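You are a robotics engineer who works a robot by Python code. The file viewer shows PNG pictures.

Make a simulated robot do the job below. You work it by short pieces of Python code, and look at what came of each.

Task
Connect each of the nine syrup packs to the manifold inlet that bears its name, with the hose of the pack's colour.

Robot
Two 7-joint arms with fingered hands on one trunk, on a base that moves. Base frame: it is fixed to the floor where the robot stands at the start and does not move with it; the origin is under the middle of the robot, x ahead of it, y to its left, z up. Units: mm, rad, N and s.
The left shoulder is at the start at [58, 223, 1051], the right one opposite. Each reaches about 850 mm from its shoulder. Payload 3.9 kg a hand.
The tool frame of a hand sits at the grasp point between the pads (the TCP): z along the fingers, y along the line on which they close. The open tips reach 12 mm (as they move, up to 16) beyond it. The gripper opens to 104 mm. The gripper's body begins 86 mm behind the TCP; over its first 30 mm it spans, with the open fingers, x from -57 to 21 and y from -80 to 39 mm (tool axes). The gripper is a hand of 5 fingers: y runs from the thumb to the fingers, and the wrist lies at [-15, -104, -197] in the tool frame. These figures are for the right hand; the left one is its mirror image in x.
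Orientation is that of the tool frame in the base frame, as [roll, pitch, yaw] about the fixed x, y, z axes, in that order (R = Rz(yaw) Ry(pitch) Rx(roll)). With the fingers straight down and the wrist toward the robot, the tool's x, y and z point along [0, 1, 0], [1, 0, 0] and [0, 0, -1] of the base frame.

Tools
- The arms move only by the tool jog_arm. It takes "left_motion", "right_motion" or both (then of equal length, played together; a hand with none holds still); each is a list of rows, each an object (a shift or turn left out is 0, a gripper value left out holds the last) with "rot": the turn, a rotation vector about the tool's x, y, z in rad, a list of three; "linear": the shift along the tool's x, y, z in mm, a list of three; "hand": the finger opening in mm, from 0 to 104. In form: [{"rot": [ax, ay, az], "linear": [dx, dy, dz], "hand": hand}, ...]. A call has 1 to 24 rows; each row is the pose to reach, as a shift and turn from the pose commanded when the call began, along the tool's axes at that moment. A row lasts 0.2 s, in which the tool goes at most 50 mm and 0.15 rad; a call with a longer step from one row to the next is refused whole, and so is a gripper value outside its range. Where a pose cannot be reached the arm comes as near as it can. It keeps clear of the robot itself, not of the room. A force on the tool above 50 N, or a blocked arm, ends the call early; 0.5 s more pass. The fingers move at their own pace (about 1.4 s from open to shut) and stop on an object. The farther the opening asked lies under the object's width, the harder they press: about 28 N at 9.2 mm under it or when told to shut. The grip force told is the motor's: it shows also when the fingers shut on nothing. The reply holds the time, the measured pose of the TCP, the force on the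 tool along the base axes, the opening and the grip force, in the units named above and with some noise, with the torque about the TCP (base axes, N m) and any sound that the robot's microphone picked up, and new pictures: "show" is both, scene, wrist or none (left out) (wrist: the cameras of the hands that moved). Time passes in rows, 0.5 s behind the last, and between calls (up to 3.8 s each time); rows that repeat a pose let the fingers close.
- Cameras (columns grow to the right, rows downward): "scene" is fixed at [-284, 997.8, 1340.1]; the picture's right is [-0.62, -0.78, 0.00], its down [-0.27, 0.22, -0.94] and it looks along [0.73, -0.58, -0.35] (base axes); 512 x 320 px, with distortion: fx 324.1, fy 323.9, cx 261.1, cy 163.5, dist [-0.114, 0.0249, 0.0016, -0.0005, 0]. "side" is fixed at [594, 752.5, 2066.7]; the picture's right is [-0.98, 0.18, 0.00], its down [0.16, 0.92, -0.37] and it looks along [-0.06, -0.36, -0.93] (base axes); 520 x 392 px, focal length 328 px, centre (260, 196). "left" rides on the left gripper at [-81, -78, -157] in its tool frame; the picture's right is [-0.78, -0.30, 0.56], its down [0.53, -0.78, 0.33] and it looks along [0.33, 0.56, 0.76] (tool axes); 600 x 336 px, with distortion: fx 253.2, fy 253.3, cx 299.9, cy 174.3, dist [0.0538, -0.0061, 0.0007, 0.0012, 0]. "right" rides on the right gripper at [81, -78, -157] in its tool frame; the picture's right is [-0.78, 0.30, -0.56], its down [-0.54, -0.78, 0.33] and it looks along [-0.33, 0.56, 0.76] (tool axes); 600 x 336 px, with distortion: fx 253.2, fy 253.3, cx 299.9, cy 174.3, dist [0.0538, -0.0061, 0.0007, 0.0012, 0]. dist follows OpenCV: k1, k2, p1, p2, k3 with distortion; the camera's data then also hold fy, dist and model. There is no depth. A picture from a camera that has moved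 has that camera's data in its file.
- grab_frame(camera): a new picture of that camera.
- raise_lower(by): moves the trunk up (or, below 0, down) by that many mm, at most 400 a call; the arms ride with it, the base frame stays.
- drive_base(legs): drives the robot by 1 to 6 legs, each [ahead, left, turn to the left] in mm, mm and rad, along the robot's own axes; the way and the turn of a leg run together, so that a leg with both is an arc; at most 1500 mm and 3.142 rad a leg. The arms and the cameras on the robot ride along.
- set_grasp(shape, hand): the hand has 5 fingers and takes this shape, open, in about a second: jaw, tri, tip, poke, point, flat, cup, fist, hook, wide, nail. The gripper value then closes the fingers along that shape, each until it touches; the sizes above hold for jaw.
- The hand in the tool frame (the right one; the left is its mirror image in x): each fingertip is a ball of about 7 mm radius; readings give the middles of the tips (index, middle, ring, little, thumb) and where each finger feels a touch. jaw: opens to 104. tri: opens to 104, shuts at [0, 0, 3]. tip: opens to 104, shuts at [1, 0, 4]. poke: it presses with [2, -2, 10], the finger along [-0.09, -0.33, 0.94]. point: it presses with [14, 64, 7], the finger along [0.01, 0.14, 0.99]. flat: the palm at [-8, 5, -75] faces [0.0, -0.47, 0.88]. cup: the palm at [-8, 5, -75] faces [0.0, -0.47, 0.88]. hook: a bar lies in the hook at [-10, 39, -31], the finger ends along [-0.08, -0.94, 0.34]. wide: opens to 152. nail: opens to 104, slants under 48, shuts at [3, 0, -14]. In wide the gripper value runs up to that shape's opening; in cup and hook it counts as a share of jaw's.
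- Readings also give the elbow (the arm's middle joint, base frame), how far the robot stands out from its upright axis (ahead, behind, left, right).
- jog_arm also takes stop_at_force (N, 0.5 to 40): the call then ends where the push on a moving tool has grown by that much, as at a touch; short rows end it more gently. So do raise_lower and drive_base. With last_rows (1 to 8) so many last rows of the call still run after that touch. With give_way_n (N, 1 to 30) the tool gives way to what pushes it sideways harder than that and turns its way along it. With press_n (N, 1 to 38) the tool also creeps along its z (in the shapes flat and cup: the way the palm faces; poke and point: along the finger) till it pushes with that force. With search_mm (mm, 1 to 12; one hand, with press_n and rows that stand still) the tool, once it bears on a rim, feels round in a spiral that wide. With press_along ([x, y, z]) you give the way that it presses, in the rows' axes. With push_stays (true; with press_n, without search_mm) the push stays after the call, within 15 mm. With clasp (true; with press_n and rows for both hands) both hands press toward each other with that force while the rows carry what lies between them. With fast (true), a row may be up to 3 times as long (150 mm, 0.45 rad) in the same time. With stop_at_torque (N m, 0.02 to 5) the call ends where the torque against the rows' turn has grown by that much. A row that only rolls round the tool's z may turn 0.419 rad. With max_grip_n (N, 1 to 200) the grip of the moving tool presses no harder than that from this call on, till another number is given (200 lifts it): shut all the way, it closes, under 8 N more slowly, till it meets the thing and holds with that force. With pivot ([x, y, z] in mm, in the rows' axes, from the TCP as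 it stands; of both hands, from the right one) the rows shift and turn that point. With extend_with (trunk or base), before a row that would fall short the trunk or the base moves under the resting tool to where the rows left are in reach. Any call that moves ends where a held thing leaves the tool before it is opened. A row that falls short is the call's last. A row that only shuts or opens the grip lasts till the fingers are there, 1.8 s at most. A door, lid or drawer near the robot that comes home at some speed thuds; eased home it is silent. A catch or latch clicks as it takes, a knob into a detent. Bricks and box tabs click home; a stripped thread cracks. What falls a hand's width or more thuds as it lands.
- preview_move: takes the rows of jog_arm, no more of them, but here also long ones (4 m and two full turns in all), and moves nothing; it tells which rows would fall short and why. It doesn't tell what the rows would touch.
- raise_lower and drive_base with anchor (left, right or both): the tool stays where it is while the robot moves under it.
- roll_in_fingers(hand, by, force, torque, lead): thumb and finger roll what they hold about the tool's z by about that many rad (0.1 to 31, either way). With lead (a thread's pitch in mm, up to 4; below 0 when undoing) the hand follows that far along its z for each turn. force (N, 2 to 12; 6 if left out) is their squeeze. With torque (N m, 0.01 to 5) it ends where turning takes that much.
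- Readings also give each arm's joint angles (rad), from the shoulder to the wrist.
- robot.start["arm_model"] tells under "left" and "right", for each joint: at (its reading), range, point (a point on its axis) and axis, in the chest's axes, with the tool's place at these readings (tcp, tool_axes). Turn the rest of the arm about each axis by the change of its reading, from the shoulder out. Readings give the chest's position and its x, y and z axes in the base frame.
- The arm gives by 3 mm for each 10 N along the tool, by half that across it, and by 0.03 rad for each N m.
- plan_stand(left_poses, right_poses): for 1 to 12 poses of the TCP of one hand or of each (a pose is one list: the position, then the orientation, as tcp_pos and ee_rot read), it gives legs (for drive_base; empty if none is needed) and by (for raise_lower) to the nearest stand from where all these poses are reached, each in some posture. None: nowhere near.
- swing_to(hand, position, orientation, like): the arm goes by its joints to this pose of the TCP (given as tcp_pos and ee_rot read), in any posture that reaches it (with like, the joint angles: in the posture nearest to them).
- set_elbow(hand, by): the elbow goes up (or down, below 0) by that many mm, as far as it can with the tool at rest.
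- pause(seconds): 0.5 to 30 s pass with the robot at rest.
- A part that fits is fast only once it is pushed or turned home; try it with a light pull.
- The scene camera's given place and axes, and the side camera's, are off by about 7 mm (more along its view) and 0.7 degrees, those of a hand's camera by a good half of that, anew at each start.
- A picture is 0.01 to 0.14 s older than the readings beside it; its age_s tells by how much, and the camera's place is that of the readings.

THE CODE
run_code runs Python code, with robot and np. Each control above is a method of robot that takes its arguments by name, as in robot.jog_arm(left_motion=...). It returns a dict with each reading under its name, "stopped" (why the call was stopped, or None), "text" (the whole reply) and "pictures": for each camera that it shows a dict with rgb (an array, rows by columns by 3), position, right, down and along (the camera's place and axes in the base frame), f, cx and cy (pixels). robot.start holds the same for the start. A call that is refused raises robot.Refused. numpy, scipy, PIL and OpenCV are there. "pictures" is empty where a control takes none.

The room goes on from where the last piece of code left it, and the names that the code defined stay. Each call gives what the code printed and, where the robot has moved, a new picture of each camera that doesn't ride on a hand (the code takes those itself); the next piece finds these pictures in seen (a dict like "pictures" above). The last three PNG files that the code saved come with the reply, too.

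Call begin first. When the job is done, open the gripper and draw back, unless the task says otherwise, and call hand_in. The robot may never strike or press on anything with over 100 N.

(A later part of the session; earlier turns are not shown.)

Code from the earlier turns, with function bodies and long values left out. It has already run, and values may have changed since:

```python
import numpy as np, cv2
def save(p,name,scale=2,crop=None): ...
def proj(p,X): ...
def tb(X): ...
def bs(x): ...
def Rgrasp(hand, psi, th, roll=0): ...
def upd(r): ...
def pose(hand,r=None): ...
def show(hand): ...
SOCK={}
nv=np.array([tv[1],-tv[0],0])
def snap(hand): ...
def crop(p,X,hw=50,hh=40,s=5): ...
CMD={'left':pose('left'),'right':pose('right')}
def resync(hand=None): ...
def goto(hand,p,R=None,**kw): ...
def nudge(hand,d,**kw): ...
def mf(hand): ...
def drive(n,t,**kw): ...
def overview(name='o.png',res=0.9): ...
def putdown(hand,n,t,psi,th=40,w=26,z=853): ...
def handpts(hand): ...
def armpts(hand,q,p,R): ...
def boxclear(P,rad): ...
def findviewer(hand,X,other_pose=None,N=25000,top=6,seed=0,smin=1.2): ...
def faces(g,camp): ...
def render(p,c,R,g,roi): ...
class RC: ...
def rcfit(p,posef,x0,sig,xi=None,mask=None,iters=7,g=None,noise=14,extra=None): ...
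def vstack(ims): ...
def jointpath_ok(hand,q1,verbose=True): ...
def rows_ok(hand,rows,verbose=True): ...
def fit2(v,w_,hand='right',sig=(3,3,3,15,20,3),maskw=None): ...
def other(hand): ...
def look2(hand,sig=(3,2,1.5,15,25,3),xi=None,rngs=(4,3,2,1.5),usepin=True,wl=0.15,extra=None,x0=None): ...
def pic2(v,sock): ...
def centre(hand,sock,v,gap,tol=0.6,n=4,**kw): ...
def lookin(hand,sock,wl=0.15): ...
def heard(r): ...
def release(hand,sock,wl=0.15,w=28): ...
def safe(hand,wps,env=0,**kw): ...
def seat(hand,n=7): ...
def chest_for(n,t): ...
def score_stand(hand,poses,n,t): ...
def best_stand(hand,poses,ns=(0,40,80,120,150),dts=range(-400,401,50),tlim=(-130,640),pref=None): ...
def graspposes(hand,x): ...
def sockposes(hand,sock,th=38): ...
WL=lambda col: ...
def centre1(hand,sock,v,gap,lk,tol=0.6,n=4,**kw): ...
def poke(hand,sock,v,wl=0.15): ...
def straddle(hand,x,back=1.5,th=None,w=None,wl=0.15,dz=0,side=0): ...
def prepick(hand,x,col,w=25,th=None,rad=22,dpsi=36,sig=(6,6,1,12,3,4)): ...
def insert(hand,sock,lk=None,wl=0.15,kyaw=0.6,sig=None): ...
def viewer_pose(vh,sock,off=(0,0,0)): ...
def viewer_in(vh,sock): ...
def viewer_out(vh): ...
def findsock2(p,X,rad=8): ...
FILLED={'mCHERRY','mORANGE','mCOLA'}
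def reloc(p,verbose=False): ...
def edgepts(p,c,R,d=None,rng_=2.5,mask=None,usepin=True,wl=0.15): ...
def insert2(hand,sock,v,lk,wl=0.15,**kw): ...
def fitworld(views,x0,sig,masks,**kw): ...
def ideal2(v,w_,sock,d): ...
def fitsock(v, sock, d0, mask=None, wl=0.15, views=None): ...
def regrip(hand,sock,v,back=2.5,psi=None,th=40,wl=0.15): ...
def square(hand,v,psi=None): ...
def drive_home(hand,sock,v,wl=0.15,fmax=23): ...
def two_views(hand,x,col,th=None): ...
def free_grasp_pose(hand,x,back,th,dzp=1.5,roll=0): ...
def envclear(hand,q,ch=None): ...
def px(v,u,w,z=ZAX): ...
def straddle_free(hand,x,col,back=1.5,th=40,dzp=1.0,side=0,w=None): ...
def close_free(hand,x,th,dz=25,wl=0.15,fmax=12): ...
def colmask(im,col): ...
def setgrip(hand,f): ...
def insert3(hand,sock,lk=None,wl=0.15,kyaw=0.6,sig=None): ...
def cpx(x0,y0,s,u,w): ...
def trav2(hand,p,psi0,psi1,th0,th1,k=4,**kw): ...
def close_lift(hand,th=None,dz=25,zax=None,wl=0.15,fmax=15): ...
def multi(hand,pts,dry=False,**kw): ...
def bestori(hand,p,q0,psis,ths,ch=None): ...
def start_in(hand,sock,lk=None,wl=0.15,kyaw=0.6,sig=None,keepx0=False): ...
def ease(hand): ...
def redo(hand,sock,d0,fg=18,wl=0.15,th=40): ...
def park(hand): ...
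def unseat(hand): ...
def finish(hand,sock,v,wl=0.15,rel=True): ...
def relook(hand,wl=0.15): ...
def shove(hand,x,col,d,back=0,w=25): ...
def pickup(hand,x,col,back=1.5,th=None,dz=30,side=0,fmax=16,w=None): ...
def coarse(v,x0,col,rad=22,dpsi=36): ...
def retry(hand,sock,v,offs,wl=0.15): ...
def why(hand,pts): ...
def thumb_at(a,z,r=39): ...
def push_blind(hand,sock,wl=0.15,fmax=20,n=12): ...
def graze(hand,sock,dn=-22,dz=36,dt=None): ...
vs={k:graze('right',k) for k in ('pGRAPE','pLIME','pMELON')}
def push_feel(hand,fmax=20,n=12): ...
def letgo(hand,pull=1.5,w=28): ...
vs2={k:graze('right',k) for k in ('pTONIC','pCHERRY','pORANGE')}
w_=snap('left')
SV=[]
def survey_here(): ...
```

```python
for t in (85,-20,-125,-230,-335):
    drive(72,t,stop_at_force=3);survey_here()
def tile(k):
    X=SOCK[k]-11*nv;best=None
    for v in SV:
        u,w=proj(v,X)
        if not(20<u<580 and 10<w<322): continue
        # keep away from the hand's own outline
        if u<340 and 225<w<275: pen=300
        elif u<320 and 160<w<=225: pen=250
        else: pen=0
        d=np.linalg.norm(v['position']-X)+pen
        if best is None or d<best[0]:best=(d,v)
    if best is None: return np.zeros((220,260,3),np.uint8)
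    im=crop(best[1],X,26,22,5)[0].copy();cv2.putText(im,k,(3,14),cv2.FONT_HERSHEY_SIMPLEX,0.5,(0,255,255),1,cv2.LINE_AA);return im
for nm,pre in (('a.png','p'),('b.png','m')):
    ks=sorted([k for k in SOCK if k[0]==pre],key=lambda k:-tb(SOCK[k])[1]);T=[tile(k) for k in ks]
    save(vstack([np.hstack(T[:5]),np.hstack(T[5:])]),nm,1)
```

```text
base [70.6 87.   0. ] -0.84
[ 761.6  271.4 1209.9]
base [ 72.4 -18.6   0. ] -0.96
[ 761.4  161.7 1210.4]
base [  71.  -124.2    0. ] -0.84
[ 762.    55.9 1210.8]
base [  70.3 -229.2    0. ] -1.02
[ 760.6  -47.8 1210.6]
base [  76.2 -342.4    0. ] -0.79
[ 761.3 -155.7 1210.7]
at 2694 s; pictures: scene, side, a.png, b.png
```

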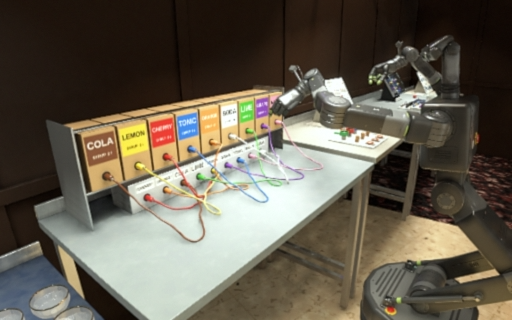

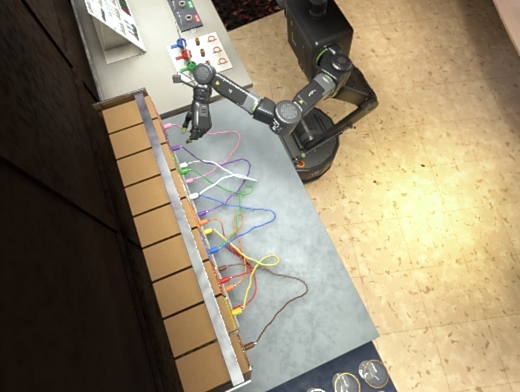

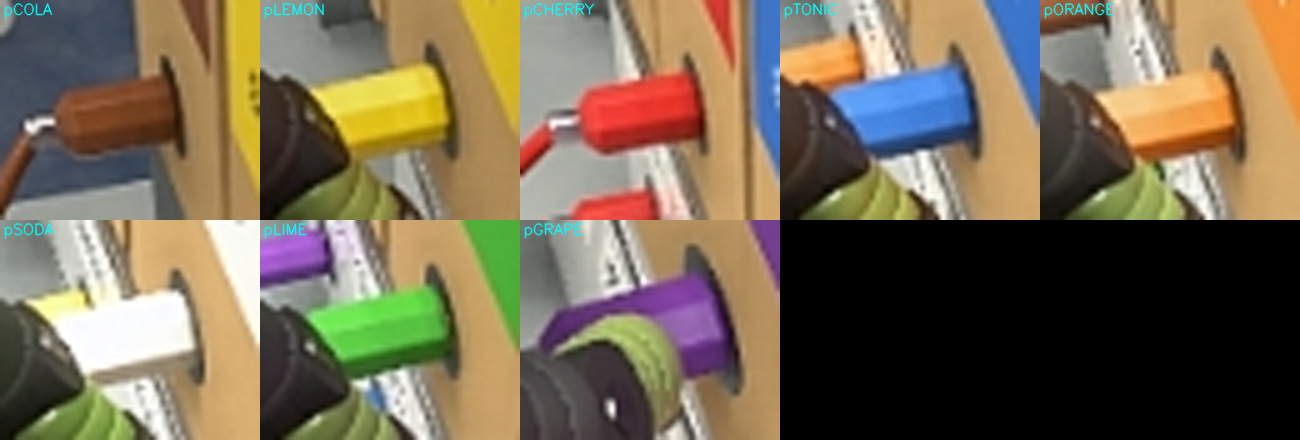

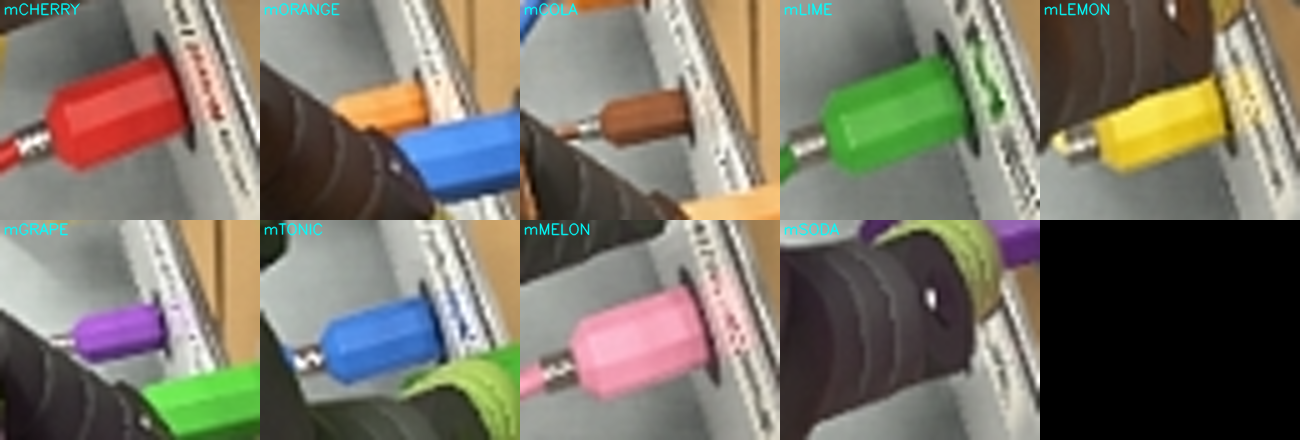

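```python
SV=[]
for t in (-150,-245):
    goto('left',bs([750,t,1058]),step=20,stop_at_force=3);survey_here()
ims=[crop(v,SOCK[k]-11*nv,30,24,6)[0] for v in SV for k in ('mSODA','pMELON')]
save(np.hstack(ims),'a.png',1)
multi('left',[(690,-220,1085,-10,38),(620,-190,1110,-40,40)],step=25,stop_at_force=4)
park('left');show('left')
drive(0,-20);show('left');show('right')
vl=snap('left');save(vl,'b.png',2.4)
```

```text
[ 762.3 -225.5 1211.4]
[ 763.9 -320.2 1209.9]
check: err 0.000 margin 0.04 minJ4 1.36 clear (154, 'rack') qend [2.03, 0.8, -1.38, 2.03, 1.06, -1.67, 2.26]
left tcp [ 504.2  -72.9 1169.8] q [1.85, 1.347, -0.897, 1.986, 1.772, -1.398, 1.178] elbow [ 213.2  194.8 1108.2] F [-0.7  0.1 -0.2] w 26.5 g 0.0 t 2718.7
base [  1.2 -20.3   0. ] -1.25
left tcp [ 430.2  247.2 1170.7] q [1.852, 1.347, -0.897, 1.984, 1.772, -1.4, 1.178] elbow [ 140.9  516.1 1109.5] F [-0.3  0.8  0.1] w 26.5 g 0.0 t 2721.3
right tcp [ 427.  -292.6 1170.4] q [2.082, 1.346, -1.187, 1.958, 1.819, -1.318, 1.131] elbow [ 114.2 -560.3 1121. ] F [-0.2  0.6  0.2] w 25.7 g 0.0 t 2721.3
at 2721 s; pictures: scene, side, a.png, b.png
```

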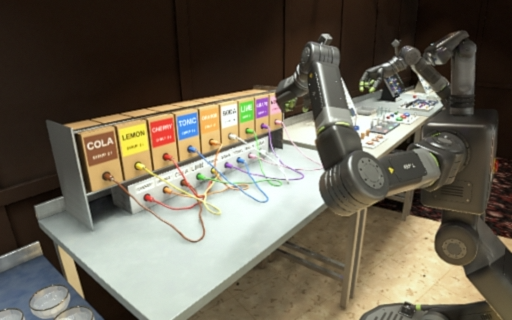

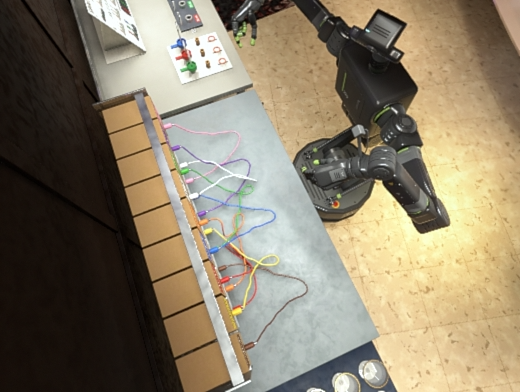

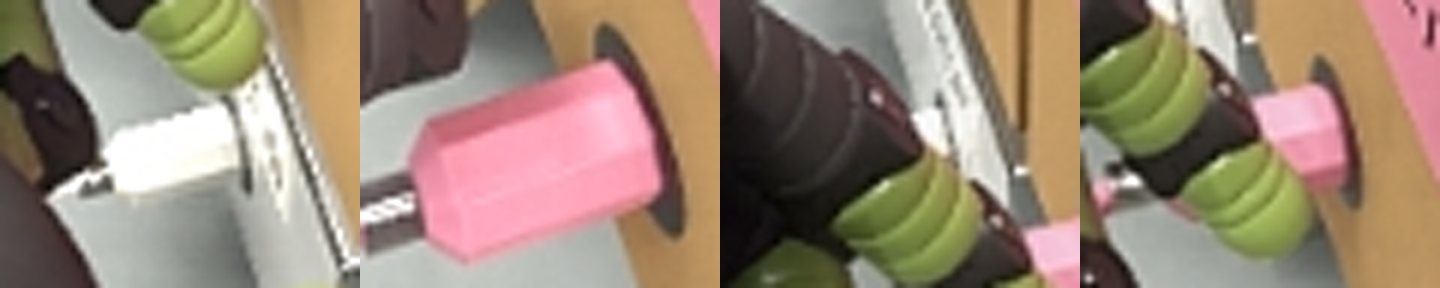

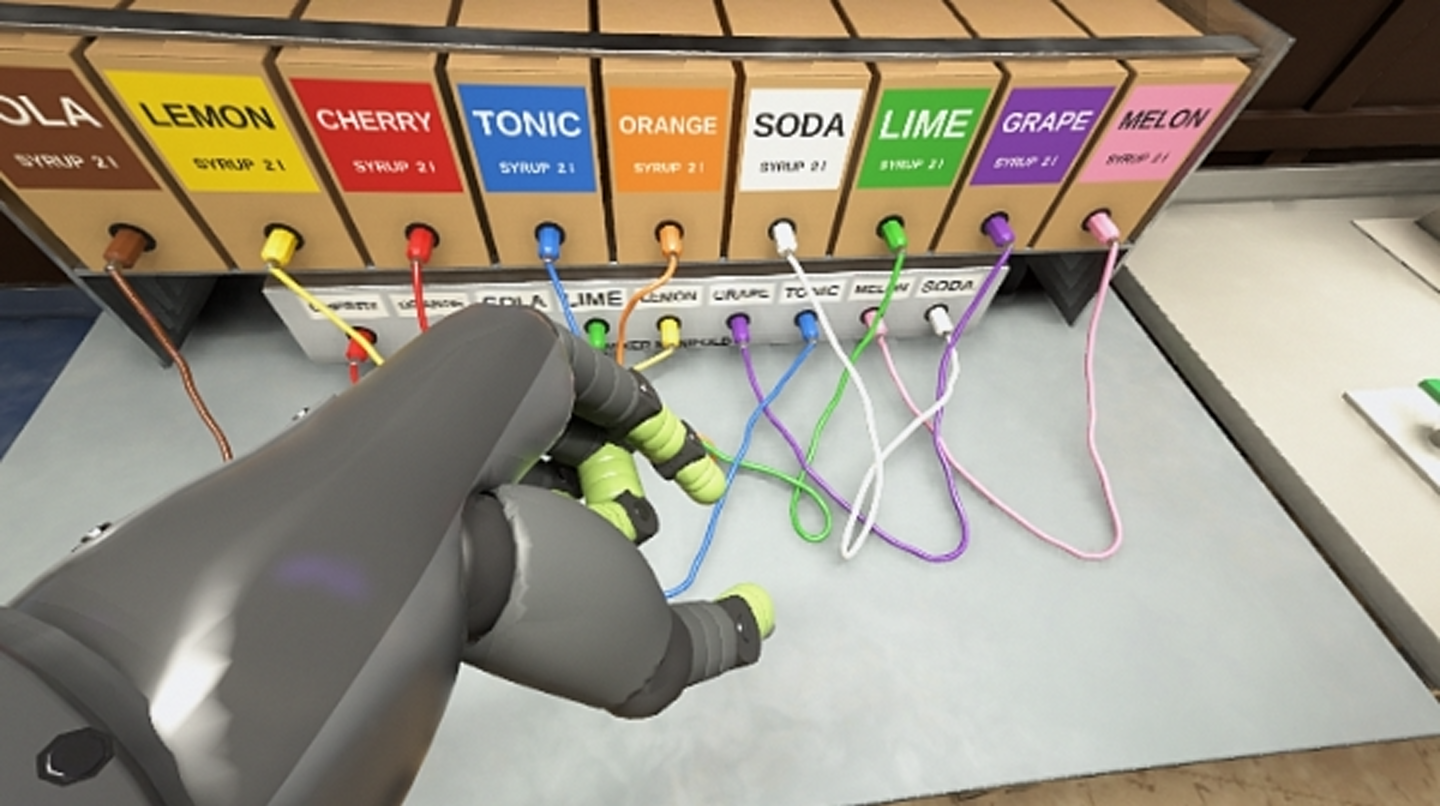

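```python
upd(robot.jog_arm(left_motion=[{'hand':80.}]*4,right_motion=[{'hand':80.}]*4))
drive(-80,200)
r=upd(robot.pause(seconds=5));print(heard(r));show('left');show('right')
vl=snap('left');save(vl,'a.png',2.4);s=overview('b.png')
```

```text
base [-81.9 200.4   0. ] -1.53
[]
left tcp [ 350.9  463.  1170.6] q [1.85, 1.346, -0.897, 1.986, 1.77, -1.4, 1.18] elbow [  62.1  735.  1105.6] F [-0.3  0.7  0. ] w 79.8 g 0.0 t 2730.7
right tcp [ 346.2  -75.2 1169.1] q [2.082, 1.346, -1.187, 1.958, 1.819, -1.316, 1.131] elbow [  33.5 -340.4 1120.6] F [ 0.7 -0.4 -0.1] w 79.9 g 0.0 t 2730.7
at 2731 s; pictures: scene, side, a.png, b.png
```

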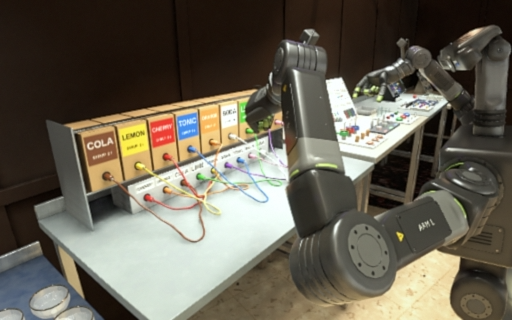

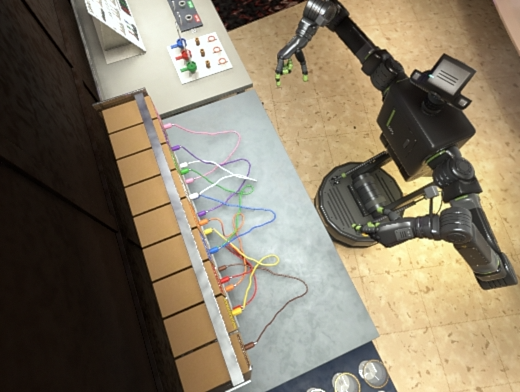

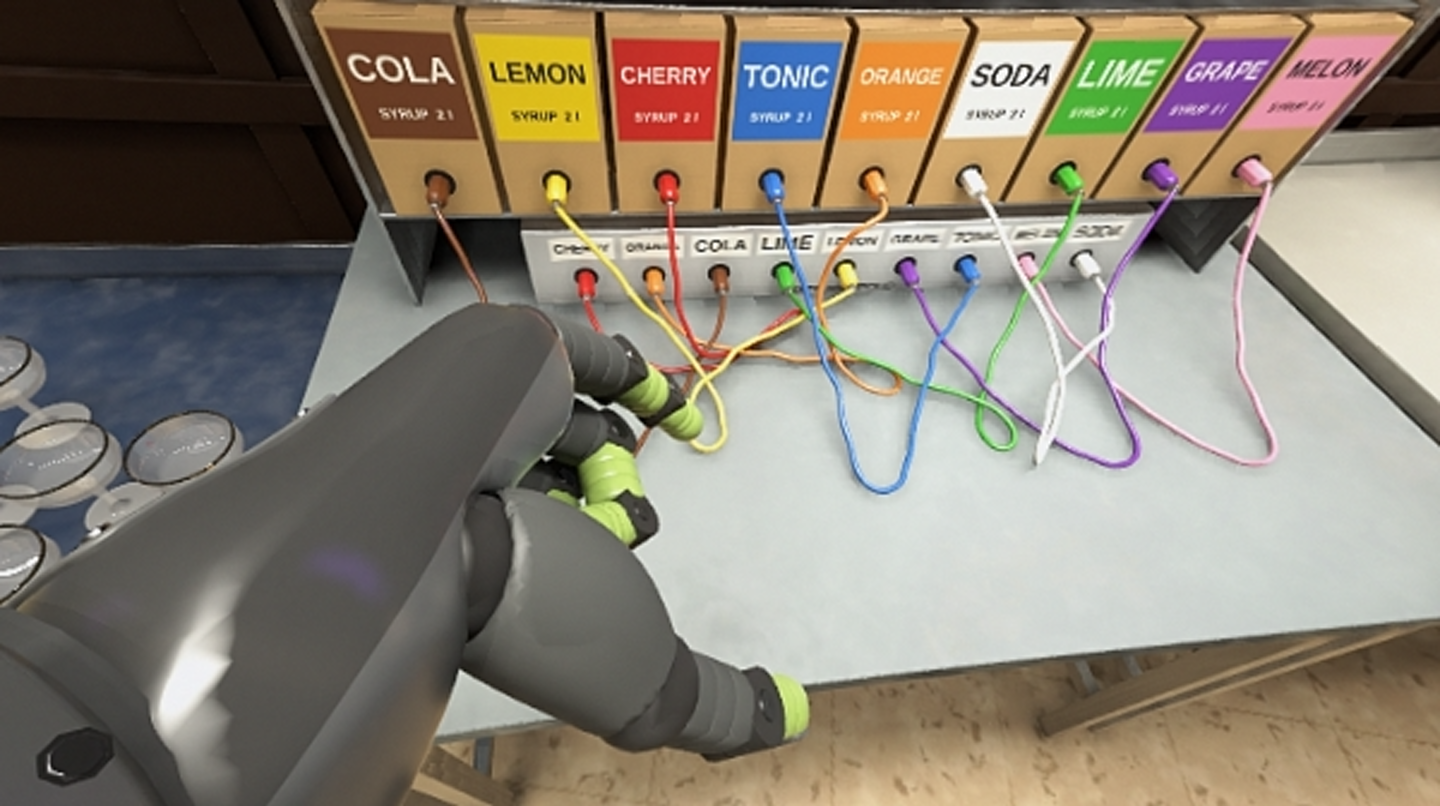

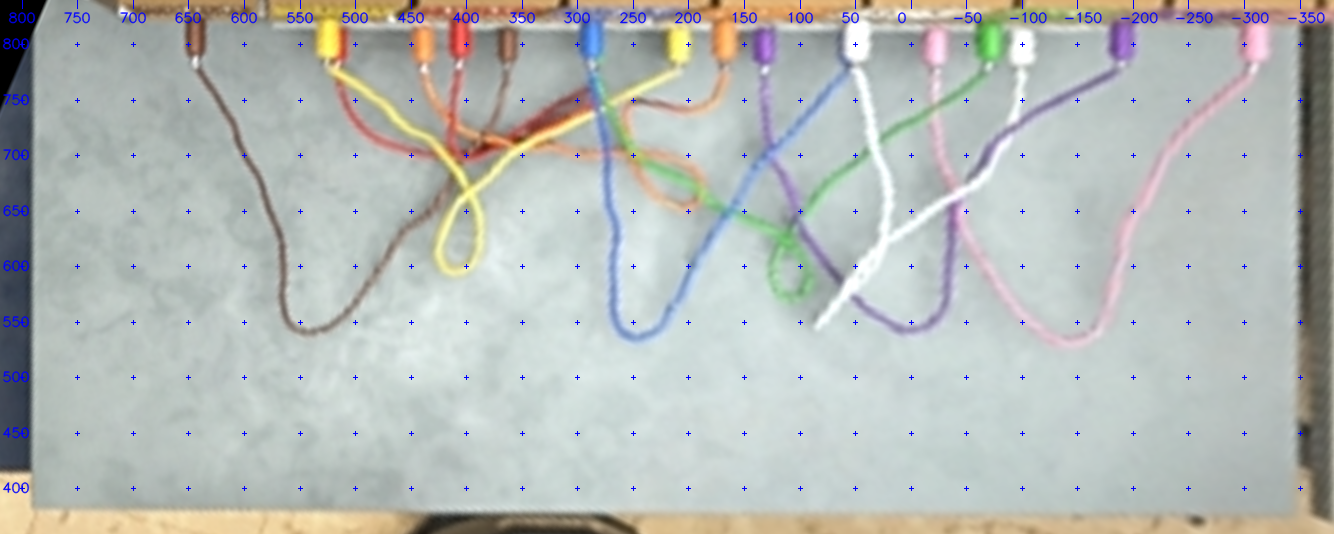

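Request:
hand_in()

```text
Handed in.
```

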